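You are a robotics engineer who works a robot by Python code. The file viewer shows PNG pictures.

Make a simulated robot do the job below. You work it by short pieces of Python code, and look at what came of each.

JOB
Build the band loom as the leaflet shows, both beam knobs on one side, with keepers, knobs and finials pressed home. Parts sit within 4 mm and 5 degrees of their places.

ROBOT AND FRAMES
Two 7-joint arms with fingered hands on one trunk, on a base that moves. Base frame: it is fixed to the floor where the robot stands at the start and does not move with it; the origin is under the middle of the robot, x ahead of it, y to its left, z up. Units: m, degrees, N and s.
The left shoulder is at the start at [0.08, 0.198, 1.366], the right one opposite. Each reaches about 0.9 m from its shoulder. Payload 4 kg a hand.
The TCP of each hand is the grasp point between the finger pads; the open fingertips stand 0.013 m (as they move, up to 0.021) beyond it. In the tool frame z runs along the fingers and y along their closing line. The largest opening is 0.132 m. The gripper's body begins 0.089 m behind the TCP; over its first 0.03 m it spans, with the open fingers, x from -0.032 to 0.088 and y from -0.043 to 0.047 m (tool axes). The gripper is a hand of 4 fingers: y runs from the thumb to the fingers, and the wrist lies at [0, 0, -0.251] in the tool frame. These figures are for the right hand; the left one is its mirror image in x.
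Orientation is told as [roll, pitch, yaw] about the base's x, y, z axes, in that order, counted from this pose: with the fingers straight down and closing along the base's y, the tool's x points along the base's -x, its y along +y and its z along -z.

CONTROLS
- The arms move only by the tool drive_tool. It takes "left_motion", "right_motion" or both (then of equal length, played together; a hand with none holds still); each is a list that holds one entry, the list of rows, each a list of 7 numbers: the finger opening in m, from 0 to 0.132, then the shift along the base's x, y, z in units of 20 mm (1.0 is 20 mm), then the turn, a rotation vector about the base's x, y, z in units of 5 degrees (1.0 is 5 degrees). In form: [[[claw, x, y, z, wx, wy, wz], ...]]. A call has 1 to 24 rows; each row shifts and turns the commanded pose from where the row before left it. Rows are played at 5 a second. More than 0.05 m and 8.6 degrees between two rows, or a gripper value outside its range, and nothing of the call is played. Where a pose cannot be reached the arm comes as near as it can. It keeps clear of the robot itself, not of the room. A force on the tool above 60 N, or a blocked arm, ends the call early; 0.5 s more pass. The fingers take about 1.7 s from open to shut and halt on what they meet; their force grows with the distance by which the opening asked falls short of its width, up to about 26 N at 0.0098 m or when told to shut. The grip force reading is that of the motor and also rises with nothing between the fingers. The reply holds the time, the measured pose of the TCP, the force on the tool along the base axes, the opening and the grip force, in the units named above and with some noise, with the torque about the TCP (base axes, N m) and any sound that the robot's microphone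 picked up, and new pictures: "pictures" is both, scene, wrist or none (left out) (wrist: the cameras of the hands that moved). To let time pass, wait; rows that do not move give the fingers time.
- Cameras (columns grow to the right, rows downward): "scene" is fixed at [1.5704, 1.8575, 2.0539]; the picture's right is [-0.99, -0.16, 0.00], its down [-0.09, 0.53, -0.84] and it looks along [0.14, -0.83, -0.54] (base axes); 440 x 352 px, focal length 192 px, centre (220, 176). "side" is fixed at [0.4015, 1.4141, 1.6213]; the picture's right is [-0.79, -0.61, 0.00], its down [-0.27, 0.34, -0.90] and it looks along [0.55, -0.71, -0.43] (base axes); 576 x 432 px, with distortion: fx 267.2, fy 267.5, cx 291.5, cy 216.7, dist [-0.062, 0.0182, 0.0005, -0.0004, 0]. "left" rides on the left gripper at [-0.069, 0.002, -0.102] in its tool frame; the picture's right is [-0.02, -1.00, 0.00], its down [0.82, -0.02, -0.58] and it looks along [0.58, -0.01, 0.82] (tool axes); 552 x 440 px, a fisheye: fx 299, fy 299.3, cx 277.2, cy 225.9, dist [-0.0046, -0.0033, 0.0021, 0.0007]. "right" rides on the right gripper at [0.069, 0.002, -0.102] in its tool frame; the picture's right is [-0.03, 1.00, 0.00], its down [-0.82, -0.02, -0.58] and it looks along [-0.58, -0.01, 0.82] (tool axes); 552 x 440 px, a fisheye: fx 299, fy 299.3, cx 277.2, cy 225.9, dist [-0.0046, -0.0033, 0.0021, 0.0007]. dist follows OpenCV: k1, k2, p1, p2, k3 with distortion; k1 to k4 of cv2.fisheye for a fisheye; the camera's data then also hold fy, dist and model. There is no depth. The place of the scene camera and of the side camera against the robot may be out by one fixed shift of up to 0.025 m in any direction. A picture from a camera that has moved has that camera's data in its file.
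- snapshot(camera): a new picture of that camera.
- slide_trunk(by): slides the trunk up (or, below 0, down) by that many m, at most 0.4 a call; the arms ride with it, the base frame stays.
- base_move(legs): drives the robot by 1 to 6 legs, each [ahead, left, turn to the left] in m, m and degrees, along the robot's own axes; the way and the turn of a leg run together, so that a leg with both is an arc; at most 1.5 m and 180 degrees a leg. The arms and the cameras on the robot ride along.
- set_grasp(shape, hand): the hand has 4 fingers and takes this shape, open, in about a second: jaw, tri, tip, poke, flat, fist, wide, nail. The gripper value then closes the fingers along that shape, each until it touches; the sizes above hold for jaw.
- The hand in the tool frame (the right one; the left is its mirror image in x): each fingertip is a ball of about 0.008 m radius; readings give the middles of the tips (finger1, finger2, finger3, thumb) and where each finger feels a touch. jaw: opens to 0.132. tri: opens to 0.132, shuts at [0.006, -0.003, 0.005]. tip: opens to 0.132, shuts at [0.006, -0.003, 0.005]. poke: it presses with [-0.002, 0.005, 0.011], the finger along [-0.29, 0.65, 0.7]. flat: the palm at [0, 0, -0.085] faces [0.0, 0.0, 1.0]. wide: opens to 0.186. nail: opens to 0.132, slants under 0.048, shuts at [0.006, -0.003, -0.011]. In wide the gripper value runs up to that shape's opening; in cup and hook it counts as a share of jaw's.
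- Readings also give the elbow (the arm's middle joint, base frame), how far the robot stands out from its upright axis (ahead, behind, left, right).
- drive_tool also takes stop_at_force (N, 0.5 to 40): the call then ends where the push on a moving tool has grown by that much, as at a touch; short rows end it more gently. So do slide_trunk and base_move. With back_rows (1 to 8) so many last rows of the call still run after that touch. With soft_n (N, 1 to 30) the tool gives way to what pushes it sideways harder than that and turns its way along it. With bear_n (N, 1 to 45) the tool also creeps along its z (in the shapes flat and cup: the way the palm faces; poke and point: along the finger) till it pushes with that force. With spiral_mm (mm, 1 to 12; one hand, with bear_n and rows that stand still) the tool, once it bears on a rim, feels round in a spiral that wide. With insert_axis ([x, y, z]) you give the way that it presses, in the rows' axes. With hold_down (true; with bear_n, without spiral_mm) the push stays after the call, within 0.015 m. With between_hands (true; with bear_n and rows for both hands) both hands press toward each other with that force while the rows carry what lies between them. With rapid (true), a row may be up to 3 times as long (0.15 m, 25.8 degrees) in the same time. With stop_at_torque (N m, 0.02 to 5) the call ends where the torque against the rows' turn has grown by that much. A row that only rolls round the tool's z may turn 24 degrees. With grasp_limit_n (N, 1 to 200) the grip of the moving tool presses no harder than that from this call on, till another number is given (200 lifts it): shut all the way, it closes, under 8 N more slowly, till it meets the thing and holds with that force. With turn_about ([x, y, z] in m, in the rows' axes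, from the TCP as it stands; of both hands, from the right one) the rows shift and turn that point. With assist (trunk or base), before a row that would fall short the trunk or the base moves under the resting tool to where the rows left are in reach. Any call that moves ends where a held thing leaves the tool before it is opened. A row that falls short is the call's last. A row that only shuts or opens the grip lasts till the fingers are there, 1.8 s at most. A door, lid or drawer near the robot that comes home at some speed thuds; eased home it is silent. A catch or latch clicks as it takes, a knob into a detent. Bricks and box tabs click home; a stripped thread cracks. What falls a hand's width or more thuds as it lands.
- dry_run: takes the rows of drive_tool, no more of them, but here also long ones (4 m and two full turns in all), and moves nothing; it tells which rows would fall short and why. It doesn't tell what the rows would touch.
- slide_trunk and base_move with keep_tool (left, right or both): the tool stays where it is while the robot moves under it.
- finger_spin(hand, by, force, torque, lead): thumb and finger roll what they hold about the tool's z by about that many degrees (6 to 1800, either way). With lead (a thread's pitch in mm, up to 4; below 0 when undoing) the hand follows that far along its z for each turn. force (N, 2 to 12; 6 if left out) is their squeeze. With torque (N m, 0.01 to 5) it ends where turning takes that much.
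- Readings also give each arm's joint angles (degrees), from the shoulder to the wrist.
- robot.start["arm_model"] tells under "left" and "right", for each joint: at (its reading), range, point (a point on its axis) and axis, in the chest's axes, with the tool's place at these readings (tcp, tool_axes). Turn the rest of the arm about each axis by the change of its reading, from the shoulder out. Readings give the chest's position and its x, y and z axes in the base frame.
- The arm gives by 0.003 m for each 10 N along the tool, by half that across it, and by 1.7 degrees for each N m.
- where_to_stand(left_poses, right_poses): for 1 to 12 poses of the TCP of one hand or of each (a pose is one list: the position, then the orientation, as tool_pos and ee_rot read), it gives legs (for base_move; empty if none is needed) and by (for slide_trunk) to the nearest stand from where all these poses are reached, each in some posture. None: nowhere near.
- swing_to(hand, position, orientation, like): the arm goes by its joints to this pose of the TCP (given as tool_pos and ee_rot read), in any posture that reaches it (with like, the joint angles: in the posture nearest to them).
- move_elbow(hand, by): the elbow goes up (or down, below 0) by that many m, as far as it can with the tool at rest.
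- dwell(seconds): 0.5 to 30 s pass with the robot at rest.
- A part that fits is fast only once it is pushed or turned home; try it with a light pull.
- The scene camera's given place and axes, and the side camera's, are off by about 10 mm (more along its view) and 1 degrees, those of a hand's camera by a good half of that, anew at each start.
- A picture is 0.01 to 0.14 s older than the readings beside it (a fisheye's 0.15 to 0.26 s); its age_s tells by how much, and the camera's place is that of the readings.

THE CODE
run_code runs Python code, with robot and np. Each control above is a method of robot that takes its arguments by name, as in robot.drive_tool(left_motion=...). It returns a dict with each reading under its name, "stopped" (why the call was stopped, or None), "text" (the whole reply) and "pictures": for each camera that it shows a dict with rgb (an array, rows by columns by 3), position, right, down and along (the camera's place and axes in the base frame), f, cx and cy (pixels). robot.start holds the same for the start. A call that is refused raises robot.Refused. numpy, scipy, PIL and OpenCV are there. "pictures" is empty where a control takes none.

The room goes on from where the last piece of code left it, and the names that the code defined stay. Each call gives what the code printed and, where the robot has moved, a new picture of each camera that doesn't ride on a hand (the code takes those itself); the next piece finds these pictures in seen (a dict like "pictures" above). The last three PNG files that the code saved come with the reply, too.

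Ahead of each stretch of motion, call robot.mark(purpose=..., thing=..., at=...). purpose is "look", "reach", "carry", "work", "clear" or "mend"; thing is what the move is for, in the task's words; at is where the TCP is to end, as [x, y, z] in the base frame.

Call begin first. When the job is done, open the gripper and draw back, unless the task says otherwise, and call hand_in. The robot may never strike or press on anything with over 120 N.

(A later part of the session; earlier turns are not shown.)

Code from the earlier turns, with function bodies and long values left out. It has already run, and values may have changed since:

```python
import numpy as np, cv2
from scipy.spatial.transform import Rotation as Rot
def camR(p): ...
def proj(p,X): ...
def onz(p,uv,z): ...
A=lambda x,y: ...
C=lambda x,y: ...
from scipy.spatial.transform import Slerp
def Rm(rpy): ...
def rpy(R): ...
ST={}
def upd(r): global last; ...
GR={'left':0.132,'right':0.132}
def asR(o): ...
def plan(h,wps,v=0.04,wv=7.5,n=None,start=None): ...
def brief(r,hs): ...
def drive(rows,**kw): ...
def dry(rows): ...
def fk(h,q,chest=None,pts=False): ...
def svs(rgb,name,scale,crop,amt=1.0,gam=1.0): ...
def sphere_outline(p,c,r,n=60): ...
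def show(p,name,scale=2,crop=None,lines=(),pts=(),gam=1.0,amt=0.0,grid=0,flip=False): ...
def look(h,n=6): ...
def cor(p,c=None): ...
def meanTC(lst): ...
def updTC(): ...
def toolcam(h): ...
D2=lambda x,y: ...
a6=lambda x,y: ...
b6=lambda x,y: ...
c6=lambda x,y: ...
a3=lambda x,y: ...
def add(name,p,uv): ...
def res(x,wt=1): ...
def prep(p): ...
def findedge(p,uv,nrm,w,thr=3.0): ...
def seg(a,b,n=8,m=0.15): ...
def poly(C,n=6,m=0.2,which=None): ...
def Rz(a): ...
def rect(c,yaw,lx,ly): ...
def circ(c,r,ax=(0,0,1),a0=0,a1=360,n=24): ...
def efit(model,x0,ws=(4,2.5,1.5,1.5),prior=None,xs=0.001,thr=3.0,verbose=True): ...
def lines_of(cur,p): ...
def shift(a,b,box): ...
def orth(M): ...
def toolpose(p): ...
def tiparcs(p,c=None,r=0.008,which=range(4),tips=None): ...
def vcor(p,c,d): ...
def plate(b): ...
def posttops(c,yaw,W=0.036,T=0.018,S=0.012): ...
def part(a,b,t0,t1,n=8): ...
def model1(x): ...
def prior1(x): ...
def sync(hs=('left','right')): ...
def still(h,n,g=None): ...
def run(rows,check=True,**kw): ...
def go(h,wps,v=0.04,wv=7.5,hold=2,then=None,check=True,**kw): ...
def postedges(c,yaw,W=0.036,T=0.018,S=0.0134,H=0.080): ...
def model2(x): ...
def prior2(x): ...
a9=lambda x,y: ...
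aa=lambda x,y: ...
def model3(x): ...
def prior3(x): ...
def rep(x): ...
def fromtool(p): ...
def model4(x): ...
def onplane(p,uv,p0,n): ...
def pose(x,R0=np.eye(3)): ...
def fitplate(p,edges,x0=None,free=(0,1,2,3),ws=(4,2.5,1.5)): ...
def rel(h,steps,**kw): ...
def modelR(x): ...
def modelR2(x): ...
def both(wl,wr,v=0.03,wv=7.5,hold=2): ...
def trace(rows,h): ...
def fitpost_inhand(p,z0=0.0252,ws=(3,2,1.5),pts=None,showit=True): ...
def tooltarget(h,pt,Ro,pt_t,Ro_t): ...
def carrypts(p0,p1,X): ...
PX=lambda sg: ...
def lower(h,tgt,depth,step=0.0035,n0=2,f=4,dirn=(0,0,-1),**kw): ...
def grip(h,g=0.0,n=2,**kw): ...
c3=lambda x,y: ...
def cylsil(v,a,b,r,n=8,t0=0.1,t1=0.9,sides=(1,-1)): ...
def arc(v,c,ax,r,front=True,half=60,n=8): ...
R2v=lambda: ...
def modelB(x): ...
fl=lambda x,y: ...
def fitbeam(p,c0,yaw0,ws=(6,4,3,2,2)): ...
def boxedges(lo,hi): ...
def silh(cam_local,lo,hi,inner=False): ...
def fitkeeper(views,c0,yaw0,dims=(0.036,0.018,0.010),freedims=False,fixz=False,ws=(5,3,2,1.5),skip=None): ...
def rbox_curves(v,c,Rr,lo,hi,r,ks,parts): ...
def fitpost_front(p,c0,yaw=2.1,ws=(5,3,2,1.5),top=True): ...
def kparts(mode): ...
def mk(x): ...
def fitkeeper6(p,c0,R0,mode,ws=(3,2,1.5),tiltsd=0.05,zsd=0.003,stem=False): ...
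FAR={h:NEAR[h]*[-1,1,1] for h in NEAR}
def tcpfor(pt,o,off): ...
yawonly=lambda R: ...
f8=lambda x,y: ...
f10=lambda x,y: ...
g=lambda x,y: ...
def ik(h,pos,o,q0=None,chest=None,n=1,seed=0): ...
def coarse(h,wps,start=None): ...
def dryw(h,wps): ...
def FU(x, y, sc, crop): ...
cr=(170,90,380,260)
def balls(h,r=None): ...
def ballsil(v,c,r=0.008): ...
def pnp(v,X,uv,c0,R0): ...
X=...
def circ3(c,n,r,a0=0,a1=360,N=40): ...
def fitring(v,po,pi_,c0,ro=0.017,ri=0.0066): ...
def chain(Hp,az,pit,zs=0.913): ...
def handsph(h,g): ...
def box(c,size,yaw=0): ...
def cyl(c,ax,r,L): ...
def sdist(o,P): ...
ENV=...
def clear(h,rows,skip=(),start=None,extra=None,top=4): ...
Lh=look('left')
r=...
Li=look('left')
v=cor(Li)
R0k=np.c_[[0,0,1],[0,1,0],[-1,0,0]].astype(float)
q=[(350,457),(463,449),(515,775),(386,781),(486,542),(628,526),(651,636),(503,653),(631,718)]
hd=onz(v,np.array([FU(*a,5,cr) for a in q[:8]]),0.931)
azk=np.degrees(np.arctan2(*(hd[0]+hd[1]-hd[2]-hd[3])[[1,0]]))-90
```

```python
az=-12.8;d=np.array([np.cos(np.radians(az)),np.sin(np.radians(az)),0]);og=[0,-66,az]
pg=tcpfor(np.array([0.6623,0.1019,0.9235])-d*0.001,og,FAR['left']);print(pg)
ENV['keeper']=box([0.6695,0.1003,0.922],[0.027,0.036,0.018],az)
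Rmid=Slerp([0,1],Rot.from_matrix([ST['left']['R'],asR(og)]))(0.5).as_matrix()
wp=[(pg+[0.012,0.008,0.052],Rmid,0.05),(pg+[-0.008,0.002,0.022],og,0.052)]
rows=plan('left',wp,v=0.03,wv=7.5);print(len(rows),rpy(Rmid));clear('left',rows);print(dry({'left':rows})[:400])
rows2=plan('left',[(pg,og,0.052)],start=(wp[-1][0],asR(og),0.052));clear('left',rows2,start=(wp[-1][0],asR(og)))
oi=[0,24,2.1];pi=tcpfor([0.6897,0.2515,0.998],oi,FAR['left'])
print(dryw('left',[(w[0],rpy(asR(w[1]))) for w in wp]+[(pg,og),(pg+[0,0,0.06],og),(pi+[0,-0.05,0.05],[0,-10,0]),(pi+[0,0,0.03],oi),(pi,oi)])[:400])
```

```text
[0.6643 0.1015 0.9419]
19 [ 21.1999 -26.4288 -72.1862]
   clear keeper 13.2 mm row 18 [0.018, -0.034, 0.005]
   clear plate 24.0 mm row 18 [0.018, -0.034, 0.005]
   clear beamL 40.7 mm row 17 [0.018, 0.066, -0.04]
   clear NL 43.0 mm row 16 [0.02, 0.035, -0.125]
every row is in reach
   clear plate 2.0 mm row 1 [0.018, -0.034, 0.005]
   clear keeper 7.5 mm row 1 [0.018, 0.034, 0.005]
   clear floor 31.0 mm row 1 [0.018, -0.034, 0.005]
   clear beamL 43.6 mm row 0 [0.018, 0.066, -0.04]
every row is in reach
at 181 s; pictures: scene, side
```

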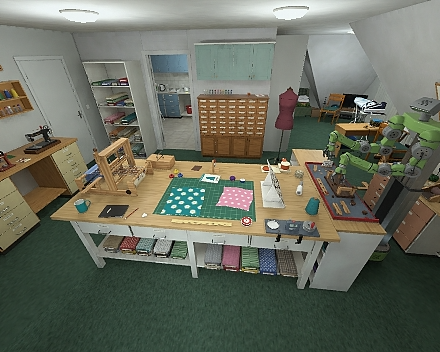

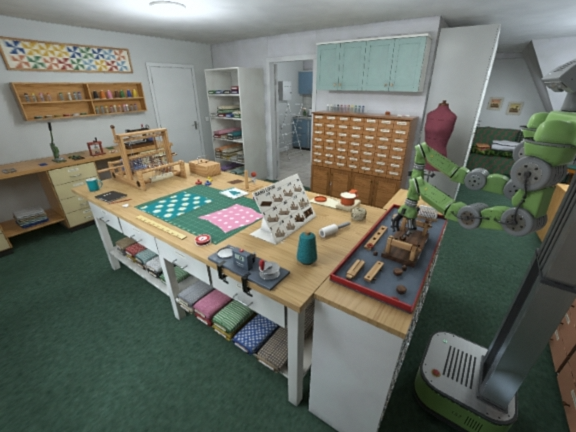

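```python
robot.mark(purpose="mend",thing="fallen keeper",at=pg.tolist())
r=run({'left':rows+still('left',2,0.052)})
B=balls('left')
Lk=look('left'); v=cor(Lk)
show(Lk,'a.png',5,crop=(170,150,380,320),flip=True,amt=0.6,lines=[ballsil(v,c) for c in B])
show(Lk,'b.png',2,flip=True,amt=0.6)
```

```text
t 185.0 stopped: None
  left p [0.6567, 0.1039, 0.9607] rot [0.5, -65.7, -13.4] F [-0.3, 0.0, -0.1] T [-0.02, 0.02, 0.0] w 0.0516 gf 0.2 j [-38.4, -39.8, 39.0, 88.5, -36.3, -38.2, 151.7]
  > left_mean force: [-0.57, 0.41, -0.05]
  > right_mean force: [0.0, 0.56, -0.19]
  > left joints allow a turn about the tool's z of: [360.0, -20.0]
  > stops so far: 1
  cam-tool left [0.6558 0.1039 0.9635] [  0.49 -65.71 -13.34]
at 185 s; pictures: scene, side, a.png, b.png
```

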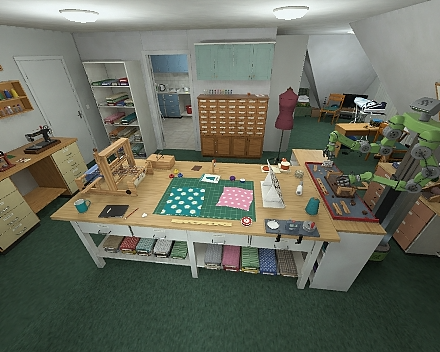

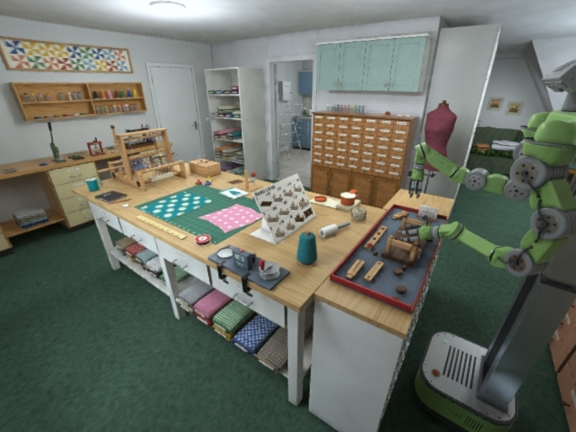

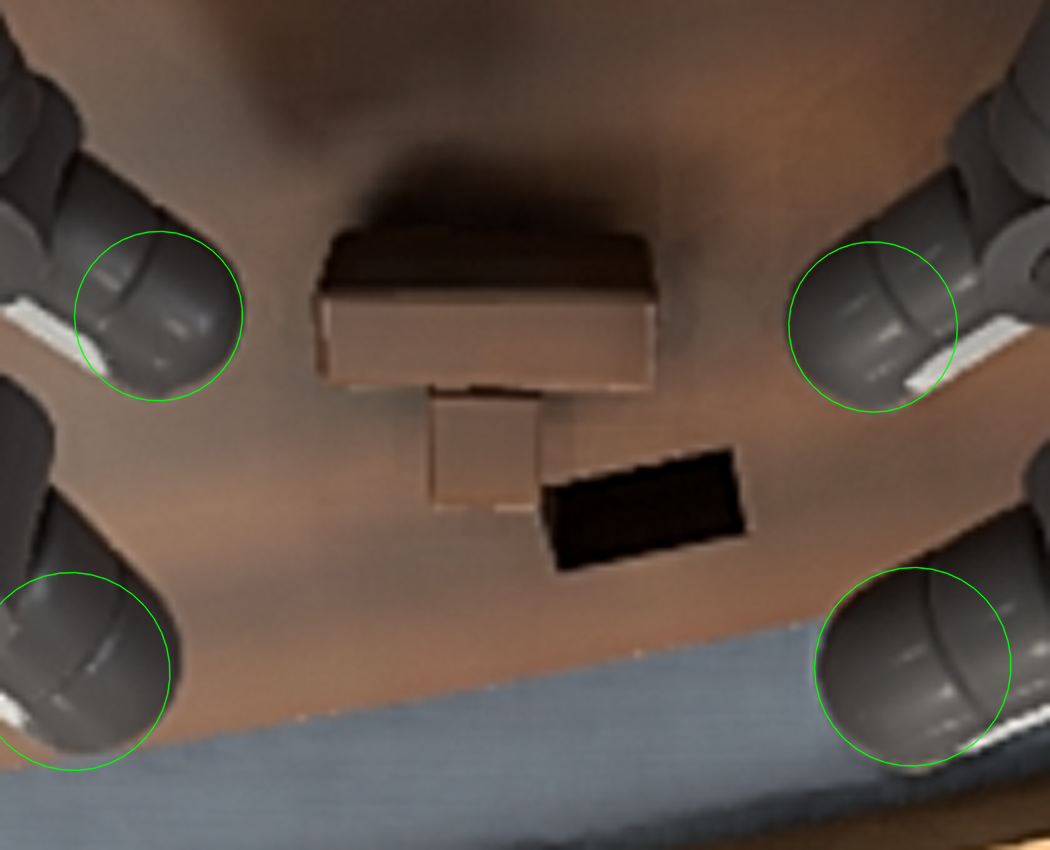

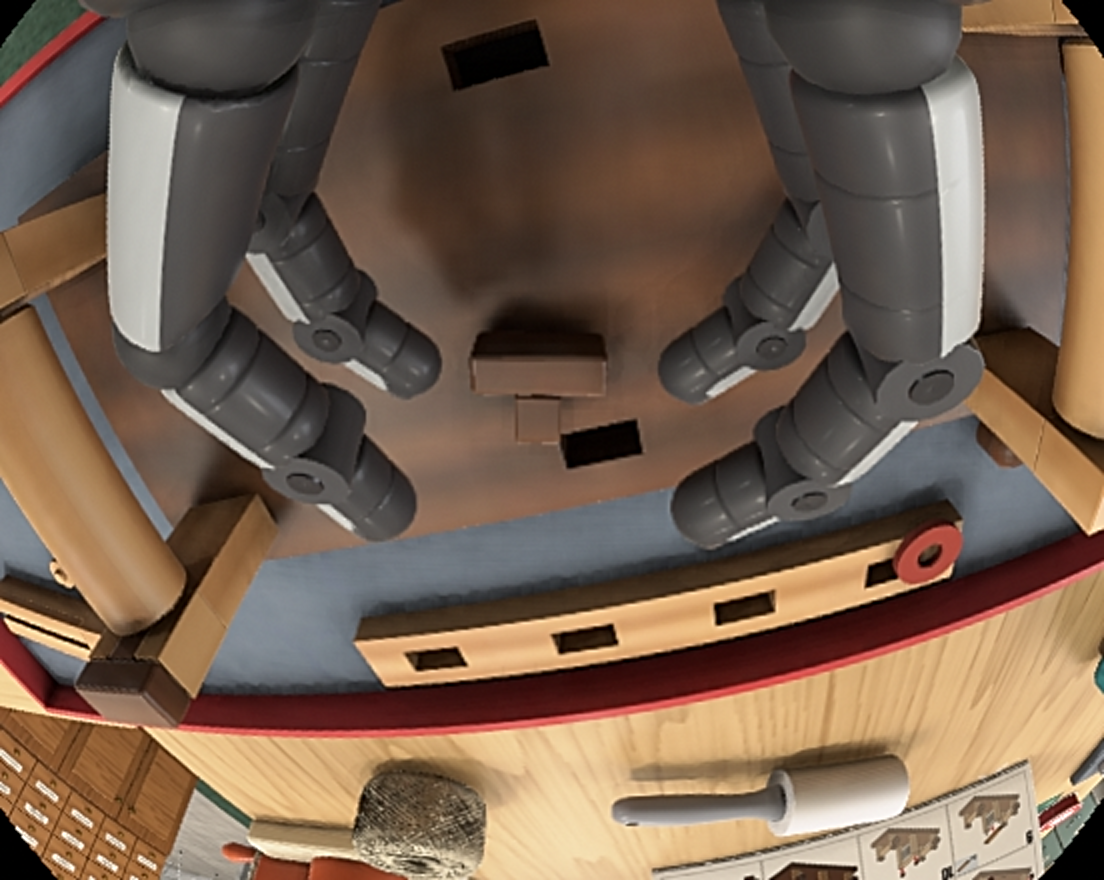

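```python
c2=(170,150,380,320)
m1=onz(v,np.array([FU(*a,5,c2) for a in[(540,487),(732,449),(748,533),(559,573)]]),0.913);print('FM',m1,m1.mean(0))
m2=onz(v,np.array([fl(*a) for a in[(442,44),(537,19),(550,65),(454,90)]]),0.913);print('NM',m2,m2.mean(0),np.linalg.norm(m1.mean(0)-m2.mean(0)))
q=[(658,292),(655,386),(321,388),(316,291),(541,393),(540,509),(431,507),(430,391)]
hd=onz(v,np.array([FU(*a,5,c2) for a in q]),0.931);print(hd)
azk=np.degrees(np.arctan2(*(hd[0]+hd[1]-hd[2]-hd[3])[[1,0]]))-90;print(azk,hd[:4].mean(0))
print(B,ST['left'])
print('ring',onz(v,np.array([fl(930,555)]),0.9075))
```

```text
FM [[0.6905 0.0995 0.913 ]
 [0.69   0.1235 0.913 ]
 [0.7025 0.1238 0.913 ]
 [0.7035 0.0992 0.913 ]] [0.6966 0.1115 0.913 ]
NM [[0.5729 0.0944 0.913 ]
 [0.5725 0.119  0.913 ]
 [0.5853 0.1195 0.913 ]
 [0.5858 0.0945 0.913 ]] [0.5791 0.1068 0.913 ] 0.11758845795404996
[[0.6597 0.1183 0.931 ]
 [0.6702 0.1161 0.931 ]
 [0.6632 0.0815 0.931 ]
 [0.6523 0.0841 0.931 ]
 [0.6686 0.1042 0.931 ]
 [0.6826 0.1011 0.931 ]
 [0.6799 0.0894 0.931 ]
 [0.6659 0.0928 0.931 ]]
-11.905295819086234 [0.6613 0.1    0.931 ]
[[0.6751 0.1334 0.9776]
 [0.6609 0.1377 0.945 ]
 [0.6459 0.0721 0.945 ]
 [0.6608 0.0672 0.9792]] {'p': array([0.6558, 0.1039, 0.9635]), 'R': array([[-0.4002,  0.2232,  0.8888],
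       [ 0.0949,  0.9748, -0.2021],
       [-0.9115,  0.0035, -0.4113]]), 'w': 0.0516}
ring [[0.7871 0.2443 0.9075]]
at 185 s; pictures: none, as the robot has not moved
```

```python
dl=np.array([0.6598,0.1004,0.926])-(B[1]+B[2])/2
r=rel('left',[(dl[0]*.4,dl[1]*.5,dl[2]*.25,(0,0,0.4),0.048),(dl[0]*.4,dl[1]*.5,dl[2]*.25,(0,0,0.4),0.048),(dl[0]*.2,0,dl[2]*.25),(0,0,dl[2]*.25),(0,0,0)],stop_at_force=4)
print(r.get('left_touch'))
if r['stopped'] is None:
    r=grip('left',0.0,2,grasp_limit_n=16)
B=balls('left');print(B, r.get('left_touch'))
Lm=look('left'); v=cor(Lm)
show(Lm,'a.png',5,crop=c2,flip=True,amt=0.6,lines=[ballsil(v,c) for c in B])
```

```text
t 186.2 stopped: None
  left p [0.6616, 0.0983, 0.9438] rot [0.5, -66.1, -12.7] F [0.0, -0.6, -0.8] T [-0.02, 0.0, -0.02] w 0.0471 gf 0.1 j [-39.2, -35.6, 35.3, 85.5, -41.7, -37.3, 157.5]
  > left joints allow a turn about the tool's z of: [360.0, -10.0]
  > stops so far: 1
  cam-tool left [0.6623 0.0979 0.9453] [  0.29 -66.21 -12.39]
None
t 191.8 stopped: None
  left p [0.6617, 0.0983, 0.9441] rot [0.5, -66.1, -12.7] F [0.8, 0.2, -0.4] T [0.0, 0.02, 0.01] w 0.0076 gf 15.9 j [-39.2, -35.7, 35.4, 85.5, -41.6, -37.3, 157.4]
  > left_mean force: [-0.05, 0.04, -0.14]
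  > left_touch: [-, [0.0183, 0.017, 0.0055], [0.0179, -0.0191, 0.0054], -]
  > right_mean force: [-0.15, -0.09, -0.04]
  > left joints allow a turn about the tool's z of: [360.0, -10.0]
  > stops so far: 1
  cam-tool left [0.6622 0.0979 0.9456] [  0.32 -66.2  -12.42]
[[-0.0181, 0.0061, 0.0045], [0.018, 0.0223, 0.0042], [0.0181, -0.0245, 0.0055], [-0.018, -0.0031, 0.0037]]
[[0.6747 0.1015 0.9604]
 [0.6636 0.1205 0.9275]
 [0.6549 0.0745 0.9268]
 [0.672  0.0926 0.9606]] [None, [0.0183, 0.017, 0.0055], [0.0179, -0.0191, 0.0054], None]
at 193 s; pictures: scene, side, a.png
```

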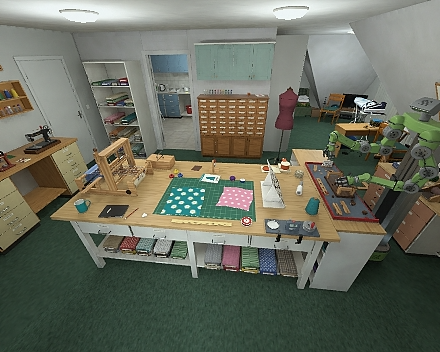

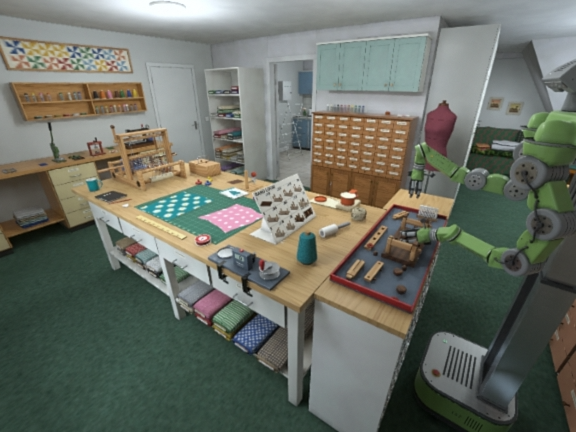

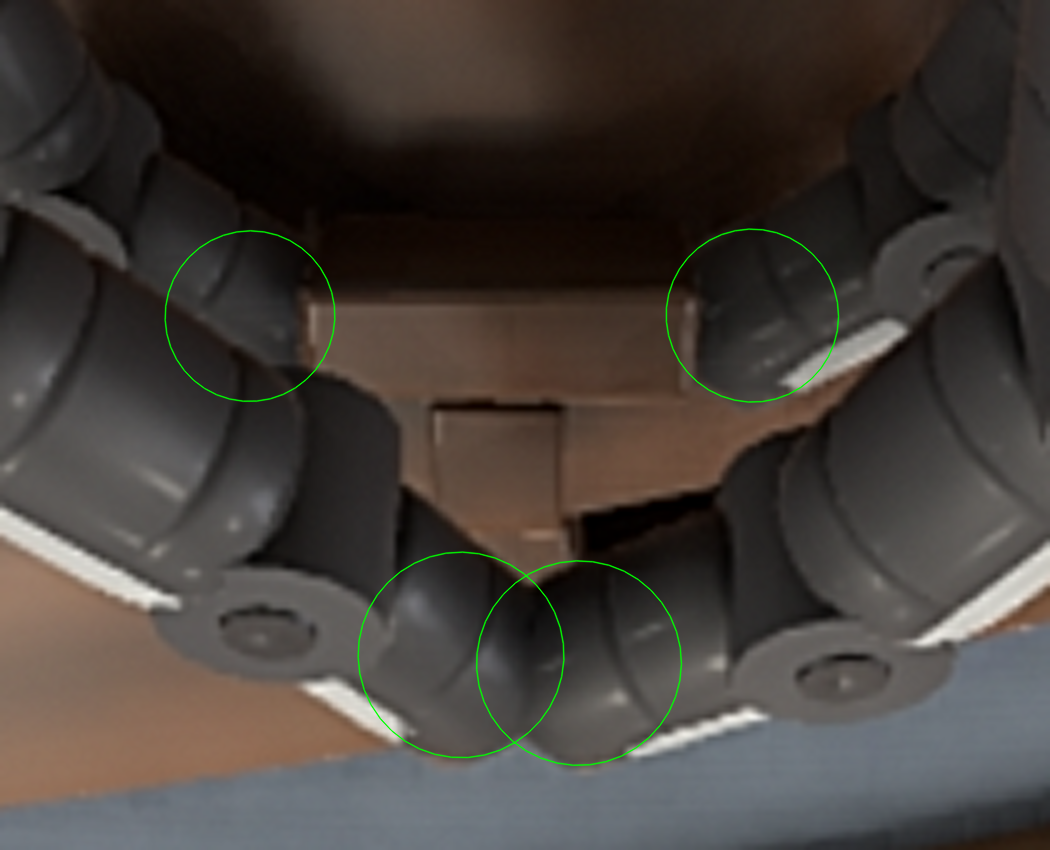

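```python
show(Lm,'a.png',8,crop=(220,195,340,295),flip=True,amt=0.8,gam=0.6)
```

```text
at 193 s; pictures: a.png
```

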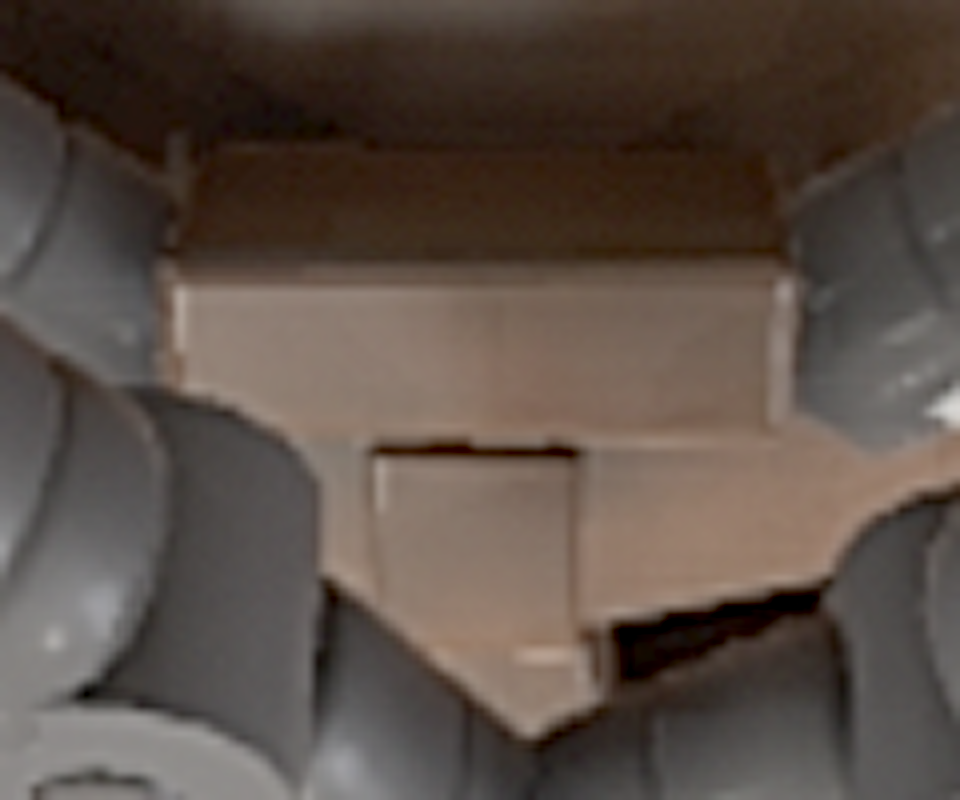

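```python
c3=(220,195,340,295)
hd=onz(v,np.array([FU(*a,8,c3) for a in[(168,265),(797,260),(793,436),(373,452),(580,450),(578,658)]]),0.933);print(hd,np.linalg.norm(hd[1]-hd[0]))
e=hd[1]-hd[0];azk=np.degrees(np.arctan2(e[1],e[0]))-90;print(azk)
d=np.array([np.cos(np.radians(azk)),np.sin(np.radians(azk)),0])
ck=(hd[0]+hd[1])/2-d*0.0005-[0,0,0.009]
Rk=np.c_[[0,0,1],np.cross(-d,[0,0,1]),-d];print(Rk,np.linalg.det(Rk))
tp_,Rt=toolpose(Lm);kin=((ck-tp_)@Rt,Rt.T@Rk);print(kin)
Rkt=Rz(2.2);FLt=np.array([0.6898,0.2515,0.991])
pi,Ri=tooltarget('left',ck,Rk,FLt+[0,0,0.012+0.015+0.011],Rkt);print(pi,rpy(Ri))
kext=np.array([np.r_[kin[0]+kin[1]@np.array(a),0.009] for a in[(0,.009,-.006),(0,-.009,-.006),(0,0,-.018)]])
wp=[(ST['left']['p']+[0,0.002,0.03],[0,-62,-12],0),([0.685,0.17,1.035],[0,-20,-5],0),(pi+[0,-0.012,0.008],rpy(Ri)+[0,-6,0],0),(pi,Ri,0)]
rows=plan('left',wp,v=0.022,wv=6);print(len(rows));del ENV['keeper'];clear('left',[[0.02]+x[1:] for x in rows],extra=kext);print(dry({'left':rows})[:400])
```

```text
[[0.651  0.0819 0.933 ]
 [0.6574 0.1158 0.933 ]
 [0.6681 0.114  0.933 ]
 [0.6646 0.0904 0.933 ]
 [0.6667 0.1019 0.933 ]
 [0.6806 0.0992 0.933 ]] 0.03448428566345883
-10.719494919370277
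[[ 0.      0.186  -0.9825]
 [ 0.      0.9825  0.186 ]
 [ 1.     -0.     -0.    ]] 1.0
(array([ 0.0232, -0.0008,  0.0009]), array([[-0.915 ,  0.012 ,  0.4034],
       [ 0.0022,  0.9997, -0.0246],
       [-0.4035, -0.0216, -0.9147]]))
[0.7114 0.2529 1.0204] [-1.5425 23.789   1.4497]
19
   clear plate 8.7 mm row 0 [0.016, -0.0, 0.017]
   clear FL 11.0 mm row 18 [0.016, -0.0, 0.017]
   clear beamL 18.8 mm row 18 [0.016, -0.0, 0.017]
   clear floor 37.7 mm row 0 [0.016, -0.0, 0.017]
every row is in reach
at 195 s; pictures: scene, side
```

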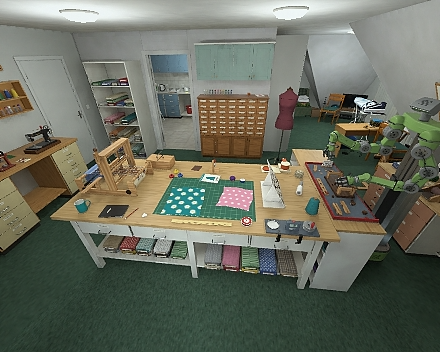

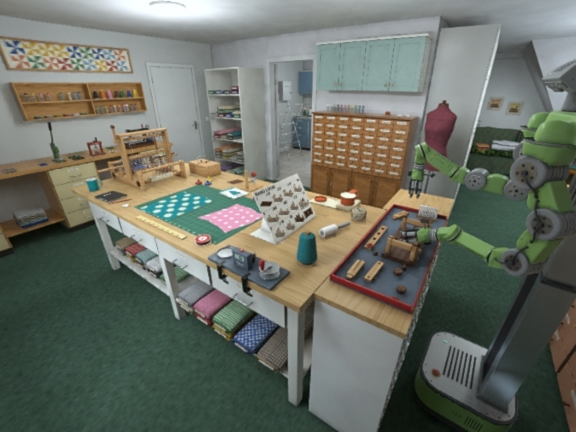

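```python
robot.mark(purpose="carry",thing="keeper",at=(pi-[0,0,0.026]).tolist())
r=run({'left':rows+still('left',3)})
B=balls('left');print(r['left_fingertips'], r.get('left_touch'))
Ln=look('left'); v=cor(Ln)
tp_,Rt=toolpose(Ln);ck=tp_+Rt@kin[0];Rk=Rt@kin[1];print(ck)
def boxl(v,c,R,lo,hi):
    import itertools
    C=np.array(list(itertools.product(*zip(lo,hi))));L=[]
    for i in range(8):
        for j in range(i+1,8):
            if (C[i]!=C[j]).sum()==1: L.append(proj(v,np.linspace(C[i],C[j],8)@R.T+c))
    return L
ls=boxl(v,ck,Rk,[-.009,-.018,-.012],[.009,.018,0])+boxl(v,FLt,Rkt,[-.009,-.018,-.078],[.009,.018,0])
show(Ln,'a.png',5,crop=(180,90,380,300),flip=True,amt=0.6,lines=ls)
show(Ln,'b.png',2,flip=True,amt=0.6)
```

```text
t 199.5 stopped: None
  left p [0.7108, 0.2544, 1.0176] rot [-1.5, 24.0, 1.4] F [1.0, -0.2, -0.5] T [0.0, -0.04, -0.02] w 0.0076 gf 15.8 j [-3.5, 30.3, 56.0, 3.9, 66.3, -150.6, 158.5]
  > left_mean force: [-0.08, 0.22, -0.15]
  > left_touch: [-, [0.0177, 0.0177, 0.0047], [0.0173, -0.019, 0.0049], -]
  > right_mean force: [-0.38, 0.42, -0.02]
  > left joints allow a turn about the tool's z of: [340.0, -10.0]
  > stops so far: 1
  cam-tool left [0.7101 0.2545 1.0182] [-1.63 23.98  1.52]
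[[-0.0181, 0.0061, 0.0045], [0.018, 0.0223, 0.0042], [0.0181, -0.0245, 0.0055], [-0.018, -0.0031, 0.0037]] [None, [0.0177, 0.0177, 0.0047], [0.0173, -0.019, 0.0049], None]
[0.6902 0.2525 1.0268]
at 200 s; pictures: scene, side, a.png, b.png
```

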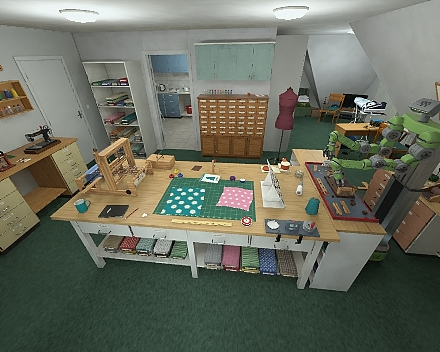

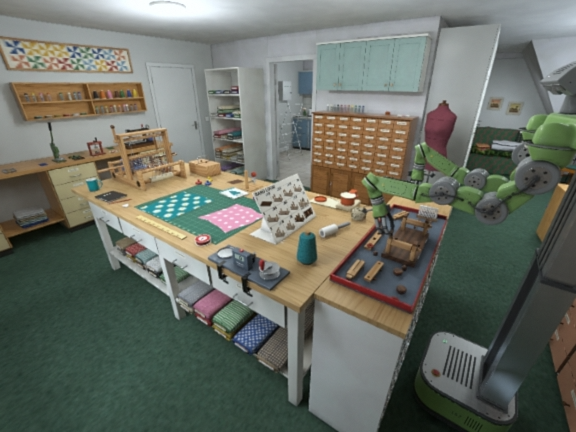

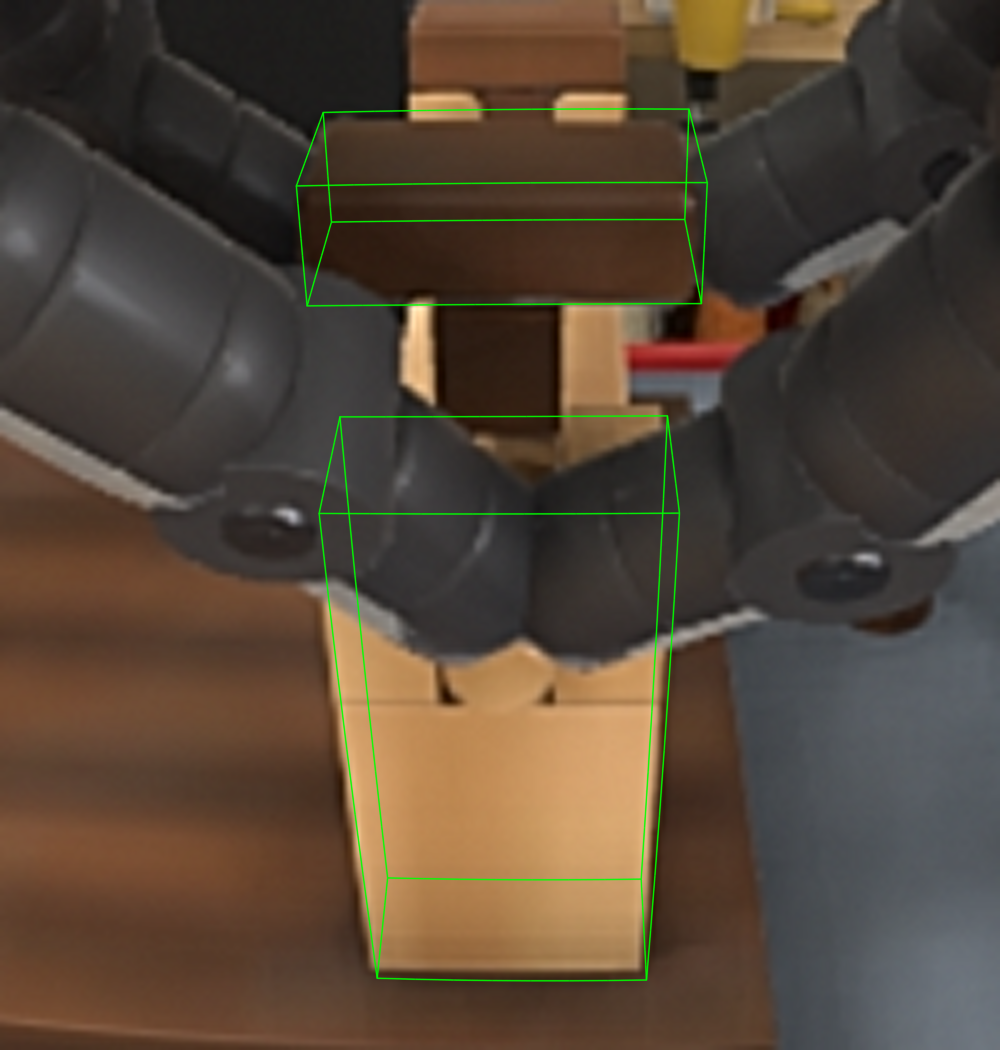

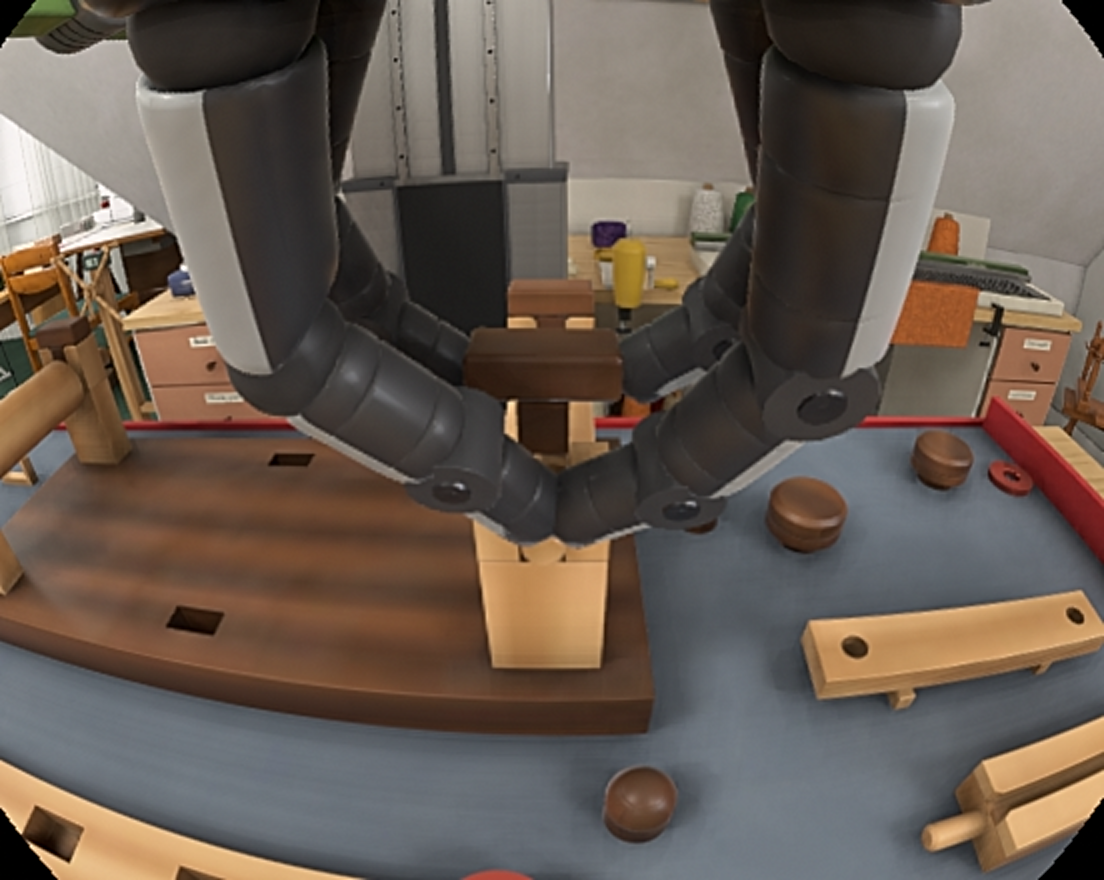

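```python
def m(x):
    f=lambda l:l@Rkt.T+x[:3]
    ls=[seg([0.009,-0.018,-0.078],[0.009,0.018,-0.078],8),seg([0.009,-0.018,-0.076],[0.009,-0.018,-0.02],12,0.02),seg([0.009,0.018,-0.076],[0.009,0.018,-0.027],12,0.02),seg([-0.009,0.007,0],[-0.009,0.017,0],5)]
    return [(Ln,proj(v,f(l))) for l in ls]
xp=efit(m,FLt+[0,-0.0003,0.001],ws=(3,2,1.5));print(xp,efit.sd*1000)
c4=(180,90,380,300)
def mk(x):
    Rr=Rot.from_rotvec(x[3:6]).as_matrix()@Rk;f=lambda l:l@Rr.T+x[:3]
    ls=[seg([0.0085,-0.006,-0.014],[0.0085,-0.006,-0.022],5,0),seg([0.0085,0.006,-0.014],[0.0085,0.006,-0.026],6,0),seg([0.0085,-0.003,-0.027],[0.0085,0.005,-0.027],5,0),seg([0.0084,0.007,-0.0114],[0.0084,0.015,-0.0114],5,0),seg([0.0084,-0.009,-0.0114],[0.0084,-0.0065,-0.0114],3,0),seg([-0.008,-0.008,-0.0001],[-0.008,0.012,-0.0001],8,0)]
    return [(Ln,proj(v,f(l))) for l in ls]
xk=efit(mk,np.r_[ck,0,0,0],ws=(3,2,1.5),prior=lambda x:np.r_[x[3:6]/0.03,((x[:3]-ck)@np.array([0.85,0,0.53]))/0.001]*0.5);print(xk[:3],np.degrees(xk[3:]),efit.sd*1000)
Rk2=Rot.from_rotvec(xk[3:6]).as_matrix()@Rk;print('stem end',xk[:3]+Rk2@[0,0,-0.027],Rot.from_matrix(Rk2).as_euler('xyz',degrees=True))
show(Ln,'a.png',5,crop=c4,flip=True,amt=0.6,gam=0.7,lines=[l for p,l in m(xp)+mk(xk)])
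```

```text
n 37 of 37 med res 0.1 rms 0.16
[0.6889 0.2507 0.9919] [0.2892 0.0769 0.2803]
n 36 of 32 med res 0.22 rms 0.45
[0.6879 0.2519 1.025 ] [-0.6895  2.1181 -0.8282] [ 0.7956  0.2401  0.4091 16.1299 17.3376 32.0604]
stem end [0.6869 0.2515 0.998 ] [-0.6422  2.254   1.4851]
at 200 s; pictures: a.png
```

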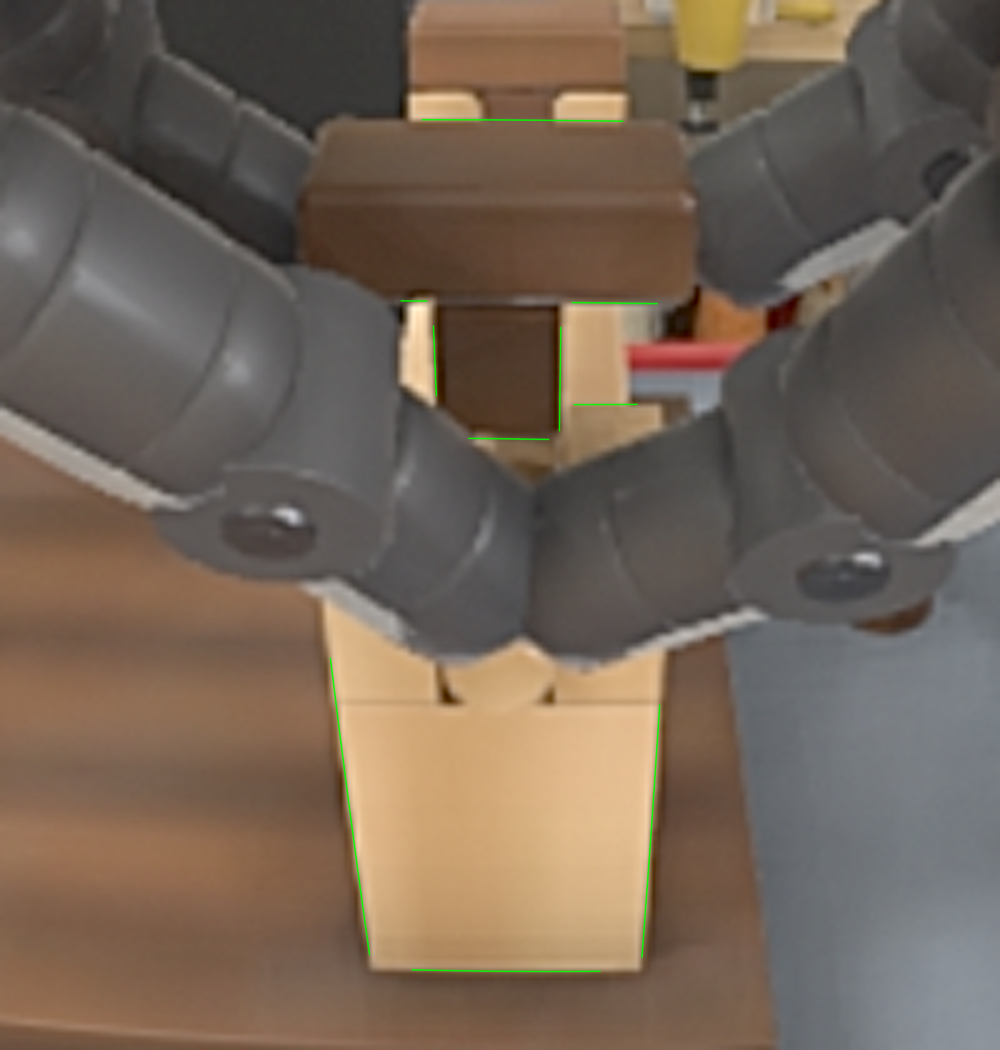

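```python
robot.mark(purpose="work",thing="keeper",at=(ST['left']['p']-[0,0,0.023]).tolist())
r=rel('left',[(0.0003,-0.0005,-0.001),(0.0003,-0.0004,-0.002)]+[(0,0,-0.003)]*4,stop_at_force=4)
if r['stopped'] is None:
    r=rel('left',[(0,0,-0.0025)]*5,stop_at_force=10)
print([l for l in r['text'].split('\n') if 'heard' in l], r['left_fingertips'], r.get('left_touch'))
Lo=look('left'); v=cor(Lo)
show(Lo,'a.png',5,crop=(180,90,380,300),flip=True,amt=0.6,gam=0.7)
Rr_=look('right');show(Rr_,'b.png',6,crop=(440,180,552,330),flip=True,amt=0.8)
```

```text
t 202.2 stopped: None
  left p [0.711, 0.2527, 1.0022] rot [-1.5, 24.0, 1.4] F [-0.2, 0.0, 0.2] T [0.01, 0.0, 0.03] w 0.0076 gf 15.9 j [-3.7, 30.0, 52.7, 7.4, 66.0, -150.2, 158.2]
  > left_touch: [-, [0.0172, 0.0175, 0.0047], [0.0176, -0.0192, 0.0049], -]
  > left joints allow a turn about the tool's z of: [340.0, -10.0]
  > stops so far: 1
  cam-tool left [0.7122 0.2533 1.0034] [-1.53 23.98  1.61]
t 204.5 stopped: stopped in row 5 (left hand): the force on the tool changed by as much as was asked; the commanded pose now lies on the row's line, as far along as the tool got
  left p [0.7128, 0.2508, 0.9948] rot [-1.6, 24.0, 1.6] F [-0.8, 0.0, 2.4] T [0.01, 0.02, 0.02] w 0.0081 gf 16.1 j [-3.6, 30.8, 49.8, 9.6, 66.3, -150.6, 158.5]
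  > left_touch: [-, [0.0178, 0.0167, 0.0042], [0.0185, -0.019, 0.0039], -]
  > left joints allow a turn about the tool's z of: [340.0, -20.0]
  > heard: snap
  > stops so far: 1
  > stopped in row 5 (left hand): the force on the tool changed by as much as was asked; the commanded pose now lies on the row's line, as far along as the tool got
  cam-tool left [0.7147 0.2534 0.9948] [-1.44 23.95  1.62]
['heard: snap'] [[-0.0181, 0.0061, 0.0045], [0.018, 0.0222, 0.0033], [0.0181, -0.0245, 0.0055], [-0.018, -0.0031, 0.0037]] [None, [0.0178, 0.0167, 0.0042], [0.0185, -0.019, 0.0039], None]
at 207 s; pictures: scene, side, a.png, b.png
```

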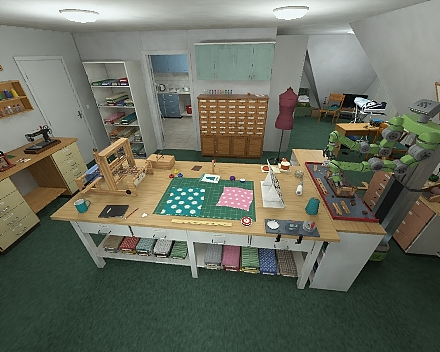

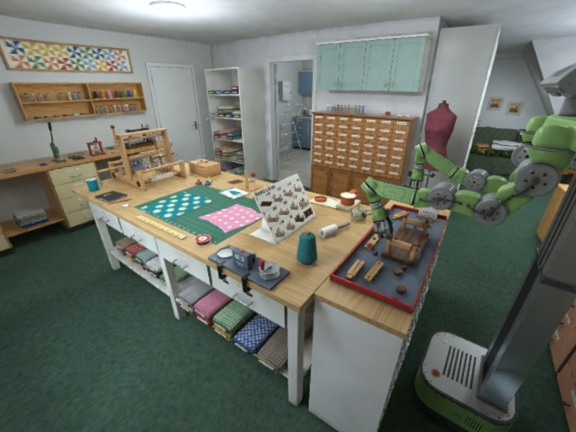

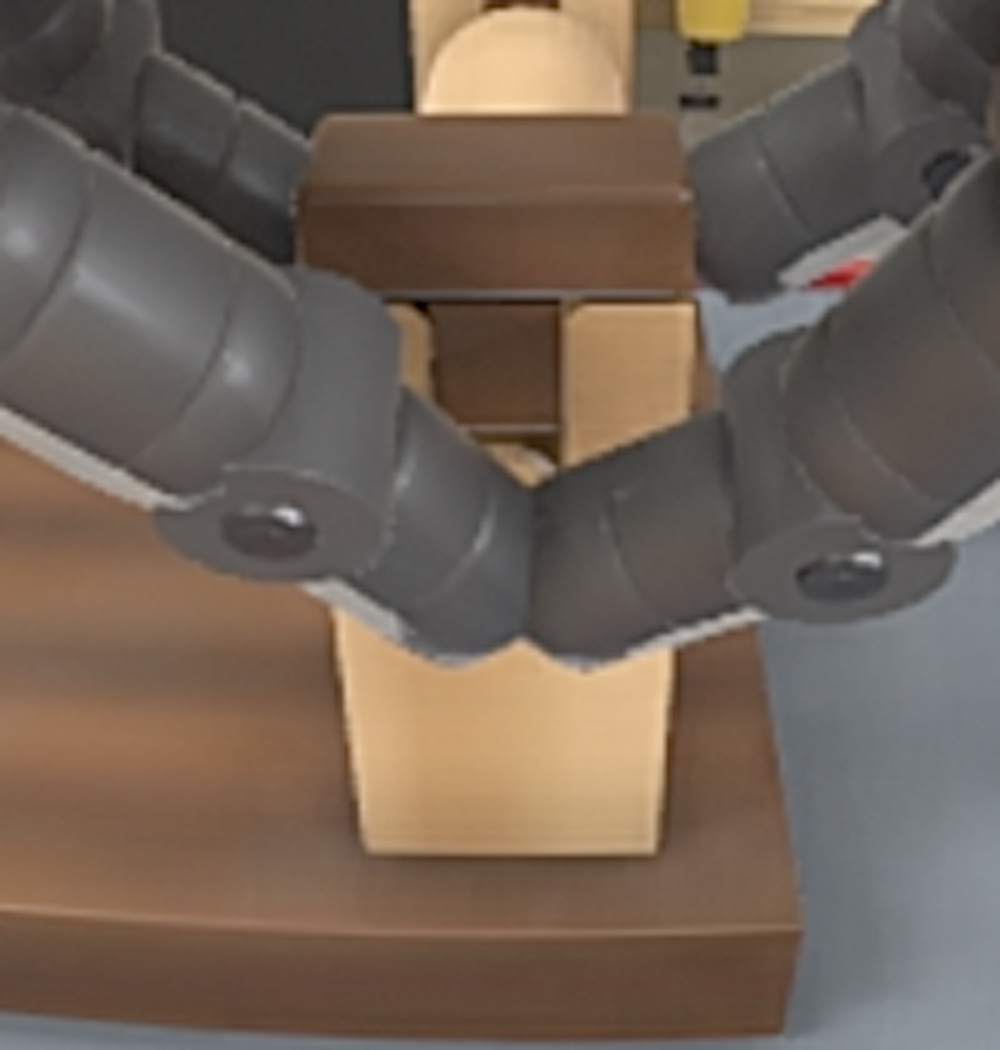

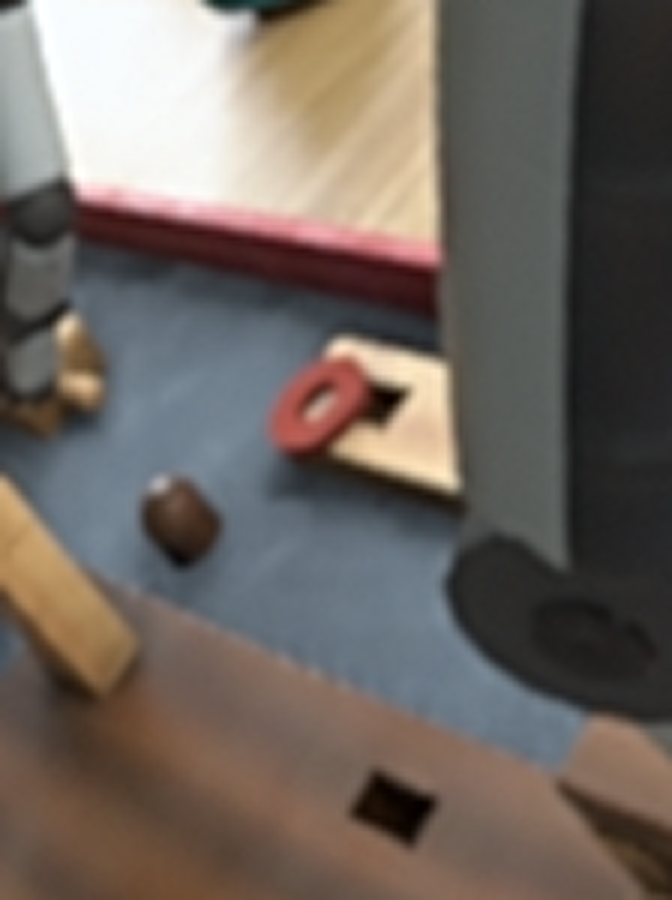

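```python
ENV['FL']=box([0.6895,0.251,0.958],[0.018,0.036,0.09],2.1)
robot.mark(purpose="reach",thing="red ring",at=[0.787,0.2445,0.92])
rows=still('left',1,0.052);GR['left']=0.052
rows+=plan('left',[([0.735,0.2525,1.005],[0,21,1],0.056),([0.772,0.247,0.985],[0,6,2],0.06),([0.787,0.2445,0.958],[0,0,2.5],0.06)],v=0.025,wv=6)
clear('left',rows)
r=run({'left':rows})
r=robot.set_grasp(shape='nail',hand='left');upd(r);print(r['text'])
```

```text
clear FL 6.0 mm row 0 [0.018, -0.034, 0.005]
   clear beamL 23.7 mm row 0 [0.018, -0.034, 0.005]
   clear rack 40.8 mm row 7 [-0.018, -0.038, 0.005]
   clear rimfar 45.4 mm row 7 [-0.018, -0.038, 0.005]
t 209.8 stopped: None
  left p [0.7848, 0.2434, 0.9565] rot [0.2, 0.2, 2.4] F [-0.3, 0.2, 0.3] T [0.01, -0.04, 0.0] w 0.0597 gf 0.0 j [-5.9, 21.2, 42.2, 35.5, 42.4, -122.9, 140.7]
  > left joints allow a turn about the tool's z of: [320.0, -30.0]
  > stops so far: 1
  cam-tool left [0.7858 0.2439 0.9585] [0.3  0.25 2.39]
time_s: 210.8
left_tool_pos: [0.7844, 0.2439, 0.9565]
left_ee_rot: [0.2, 0.1, 2.4]
left_force: [0.1, 0.3, -0.5]
left_ft_torque: [0.04, -0.02, 0.0]
left_gripper_width: 0.1305
left_grip_force: 0.1
left_shape: nail
left_fingertips: [[-0.0183, 0.0738, 0.0055], [0.0179, 0.0736, 0.005], [0.0183, -0.0728, 0.0057], [-0.0183, -0.0744, 0.0065]]
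left_joint angles: [-5.9, 21.1, 42.3, 35.6, 42.3, -122.8, 140.7]
left_elbow: [0.476, 0.2745, 1.1989]
right_tool_pos: [0.7084, -0.1689, 1.084]
right_ee_rot: [0.3, -0.4, 20.2]
right_force: [0.0, -1.1, 0.2]
right_ft_torque: [-0.01, -0.01, 0.03]
right_gripper_width: 0.0494
right_grip_force: 0.1
right_shape: jaw
right_fingertips: [[0.0178, 0.0329, 0.005], [-0.0175, 0.0329, 0.005], [-0.0178, -0.033, 0.0049], [0.0177, -0.032, 0.0046]]
right_joint angles: [9.1, -1.6, 83.4, 33.1, 116.4, 152.7, -3.1]
right_elbow: [0.4161, -0.1231, 1.2447]
trunk travel left (down, up): [-0.807, 0.033]
robot x, y, heading: [0.1749, 0.0961, 0.3]
stands out: [0.709, 0.275, 0.275, 0.343]
chest position: [0.175, 0.0978, 1.3978]
chest axes: [[1.0, 0.0018, -0.0028], [-0.0018, 1.0, 0.0004], [0.0028, -0.0004, 1.0]]
stops so far: 1
at 211 s; pictures: scene, side
```

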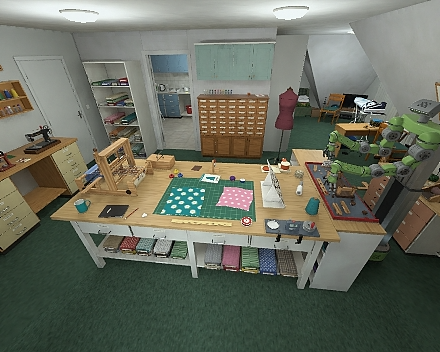

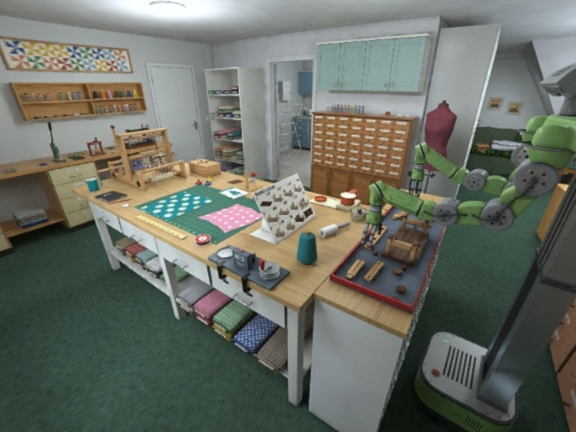

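```python
GR['left']=0.132;sync()
Lp=look('left'); v=cor(Lp)
show(Lp,'b.png',2,flip=True,amt=0.6)
uv=proj(v,np.array([[0.787,0.2445,0.9075]]))[0];print(uv)
c5=(int(uv[0])-70,int(uv[1])-60,int(uv[0])+70,int(uv[1])+60)
show(Lp,'a.png',7,crop=c5,flip=True,amt=0.6)
```

```text
[278.4193 173.88  ]
at 211 s; pictures: b.png, a.png
```

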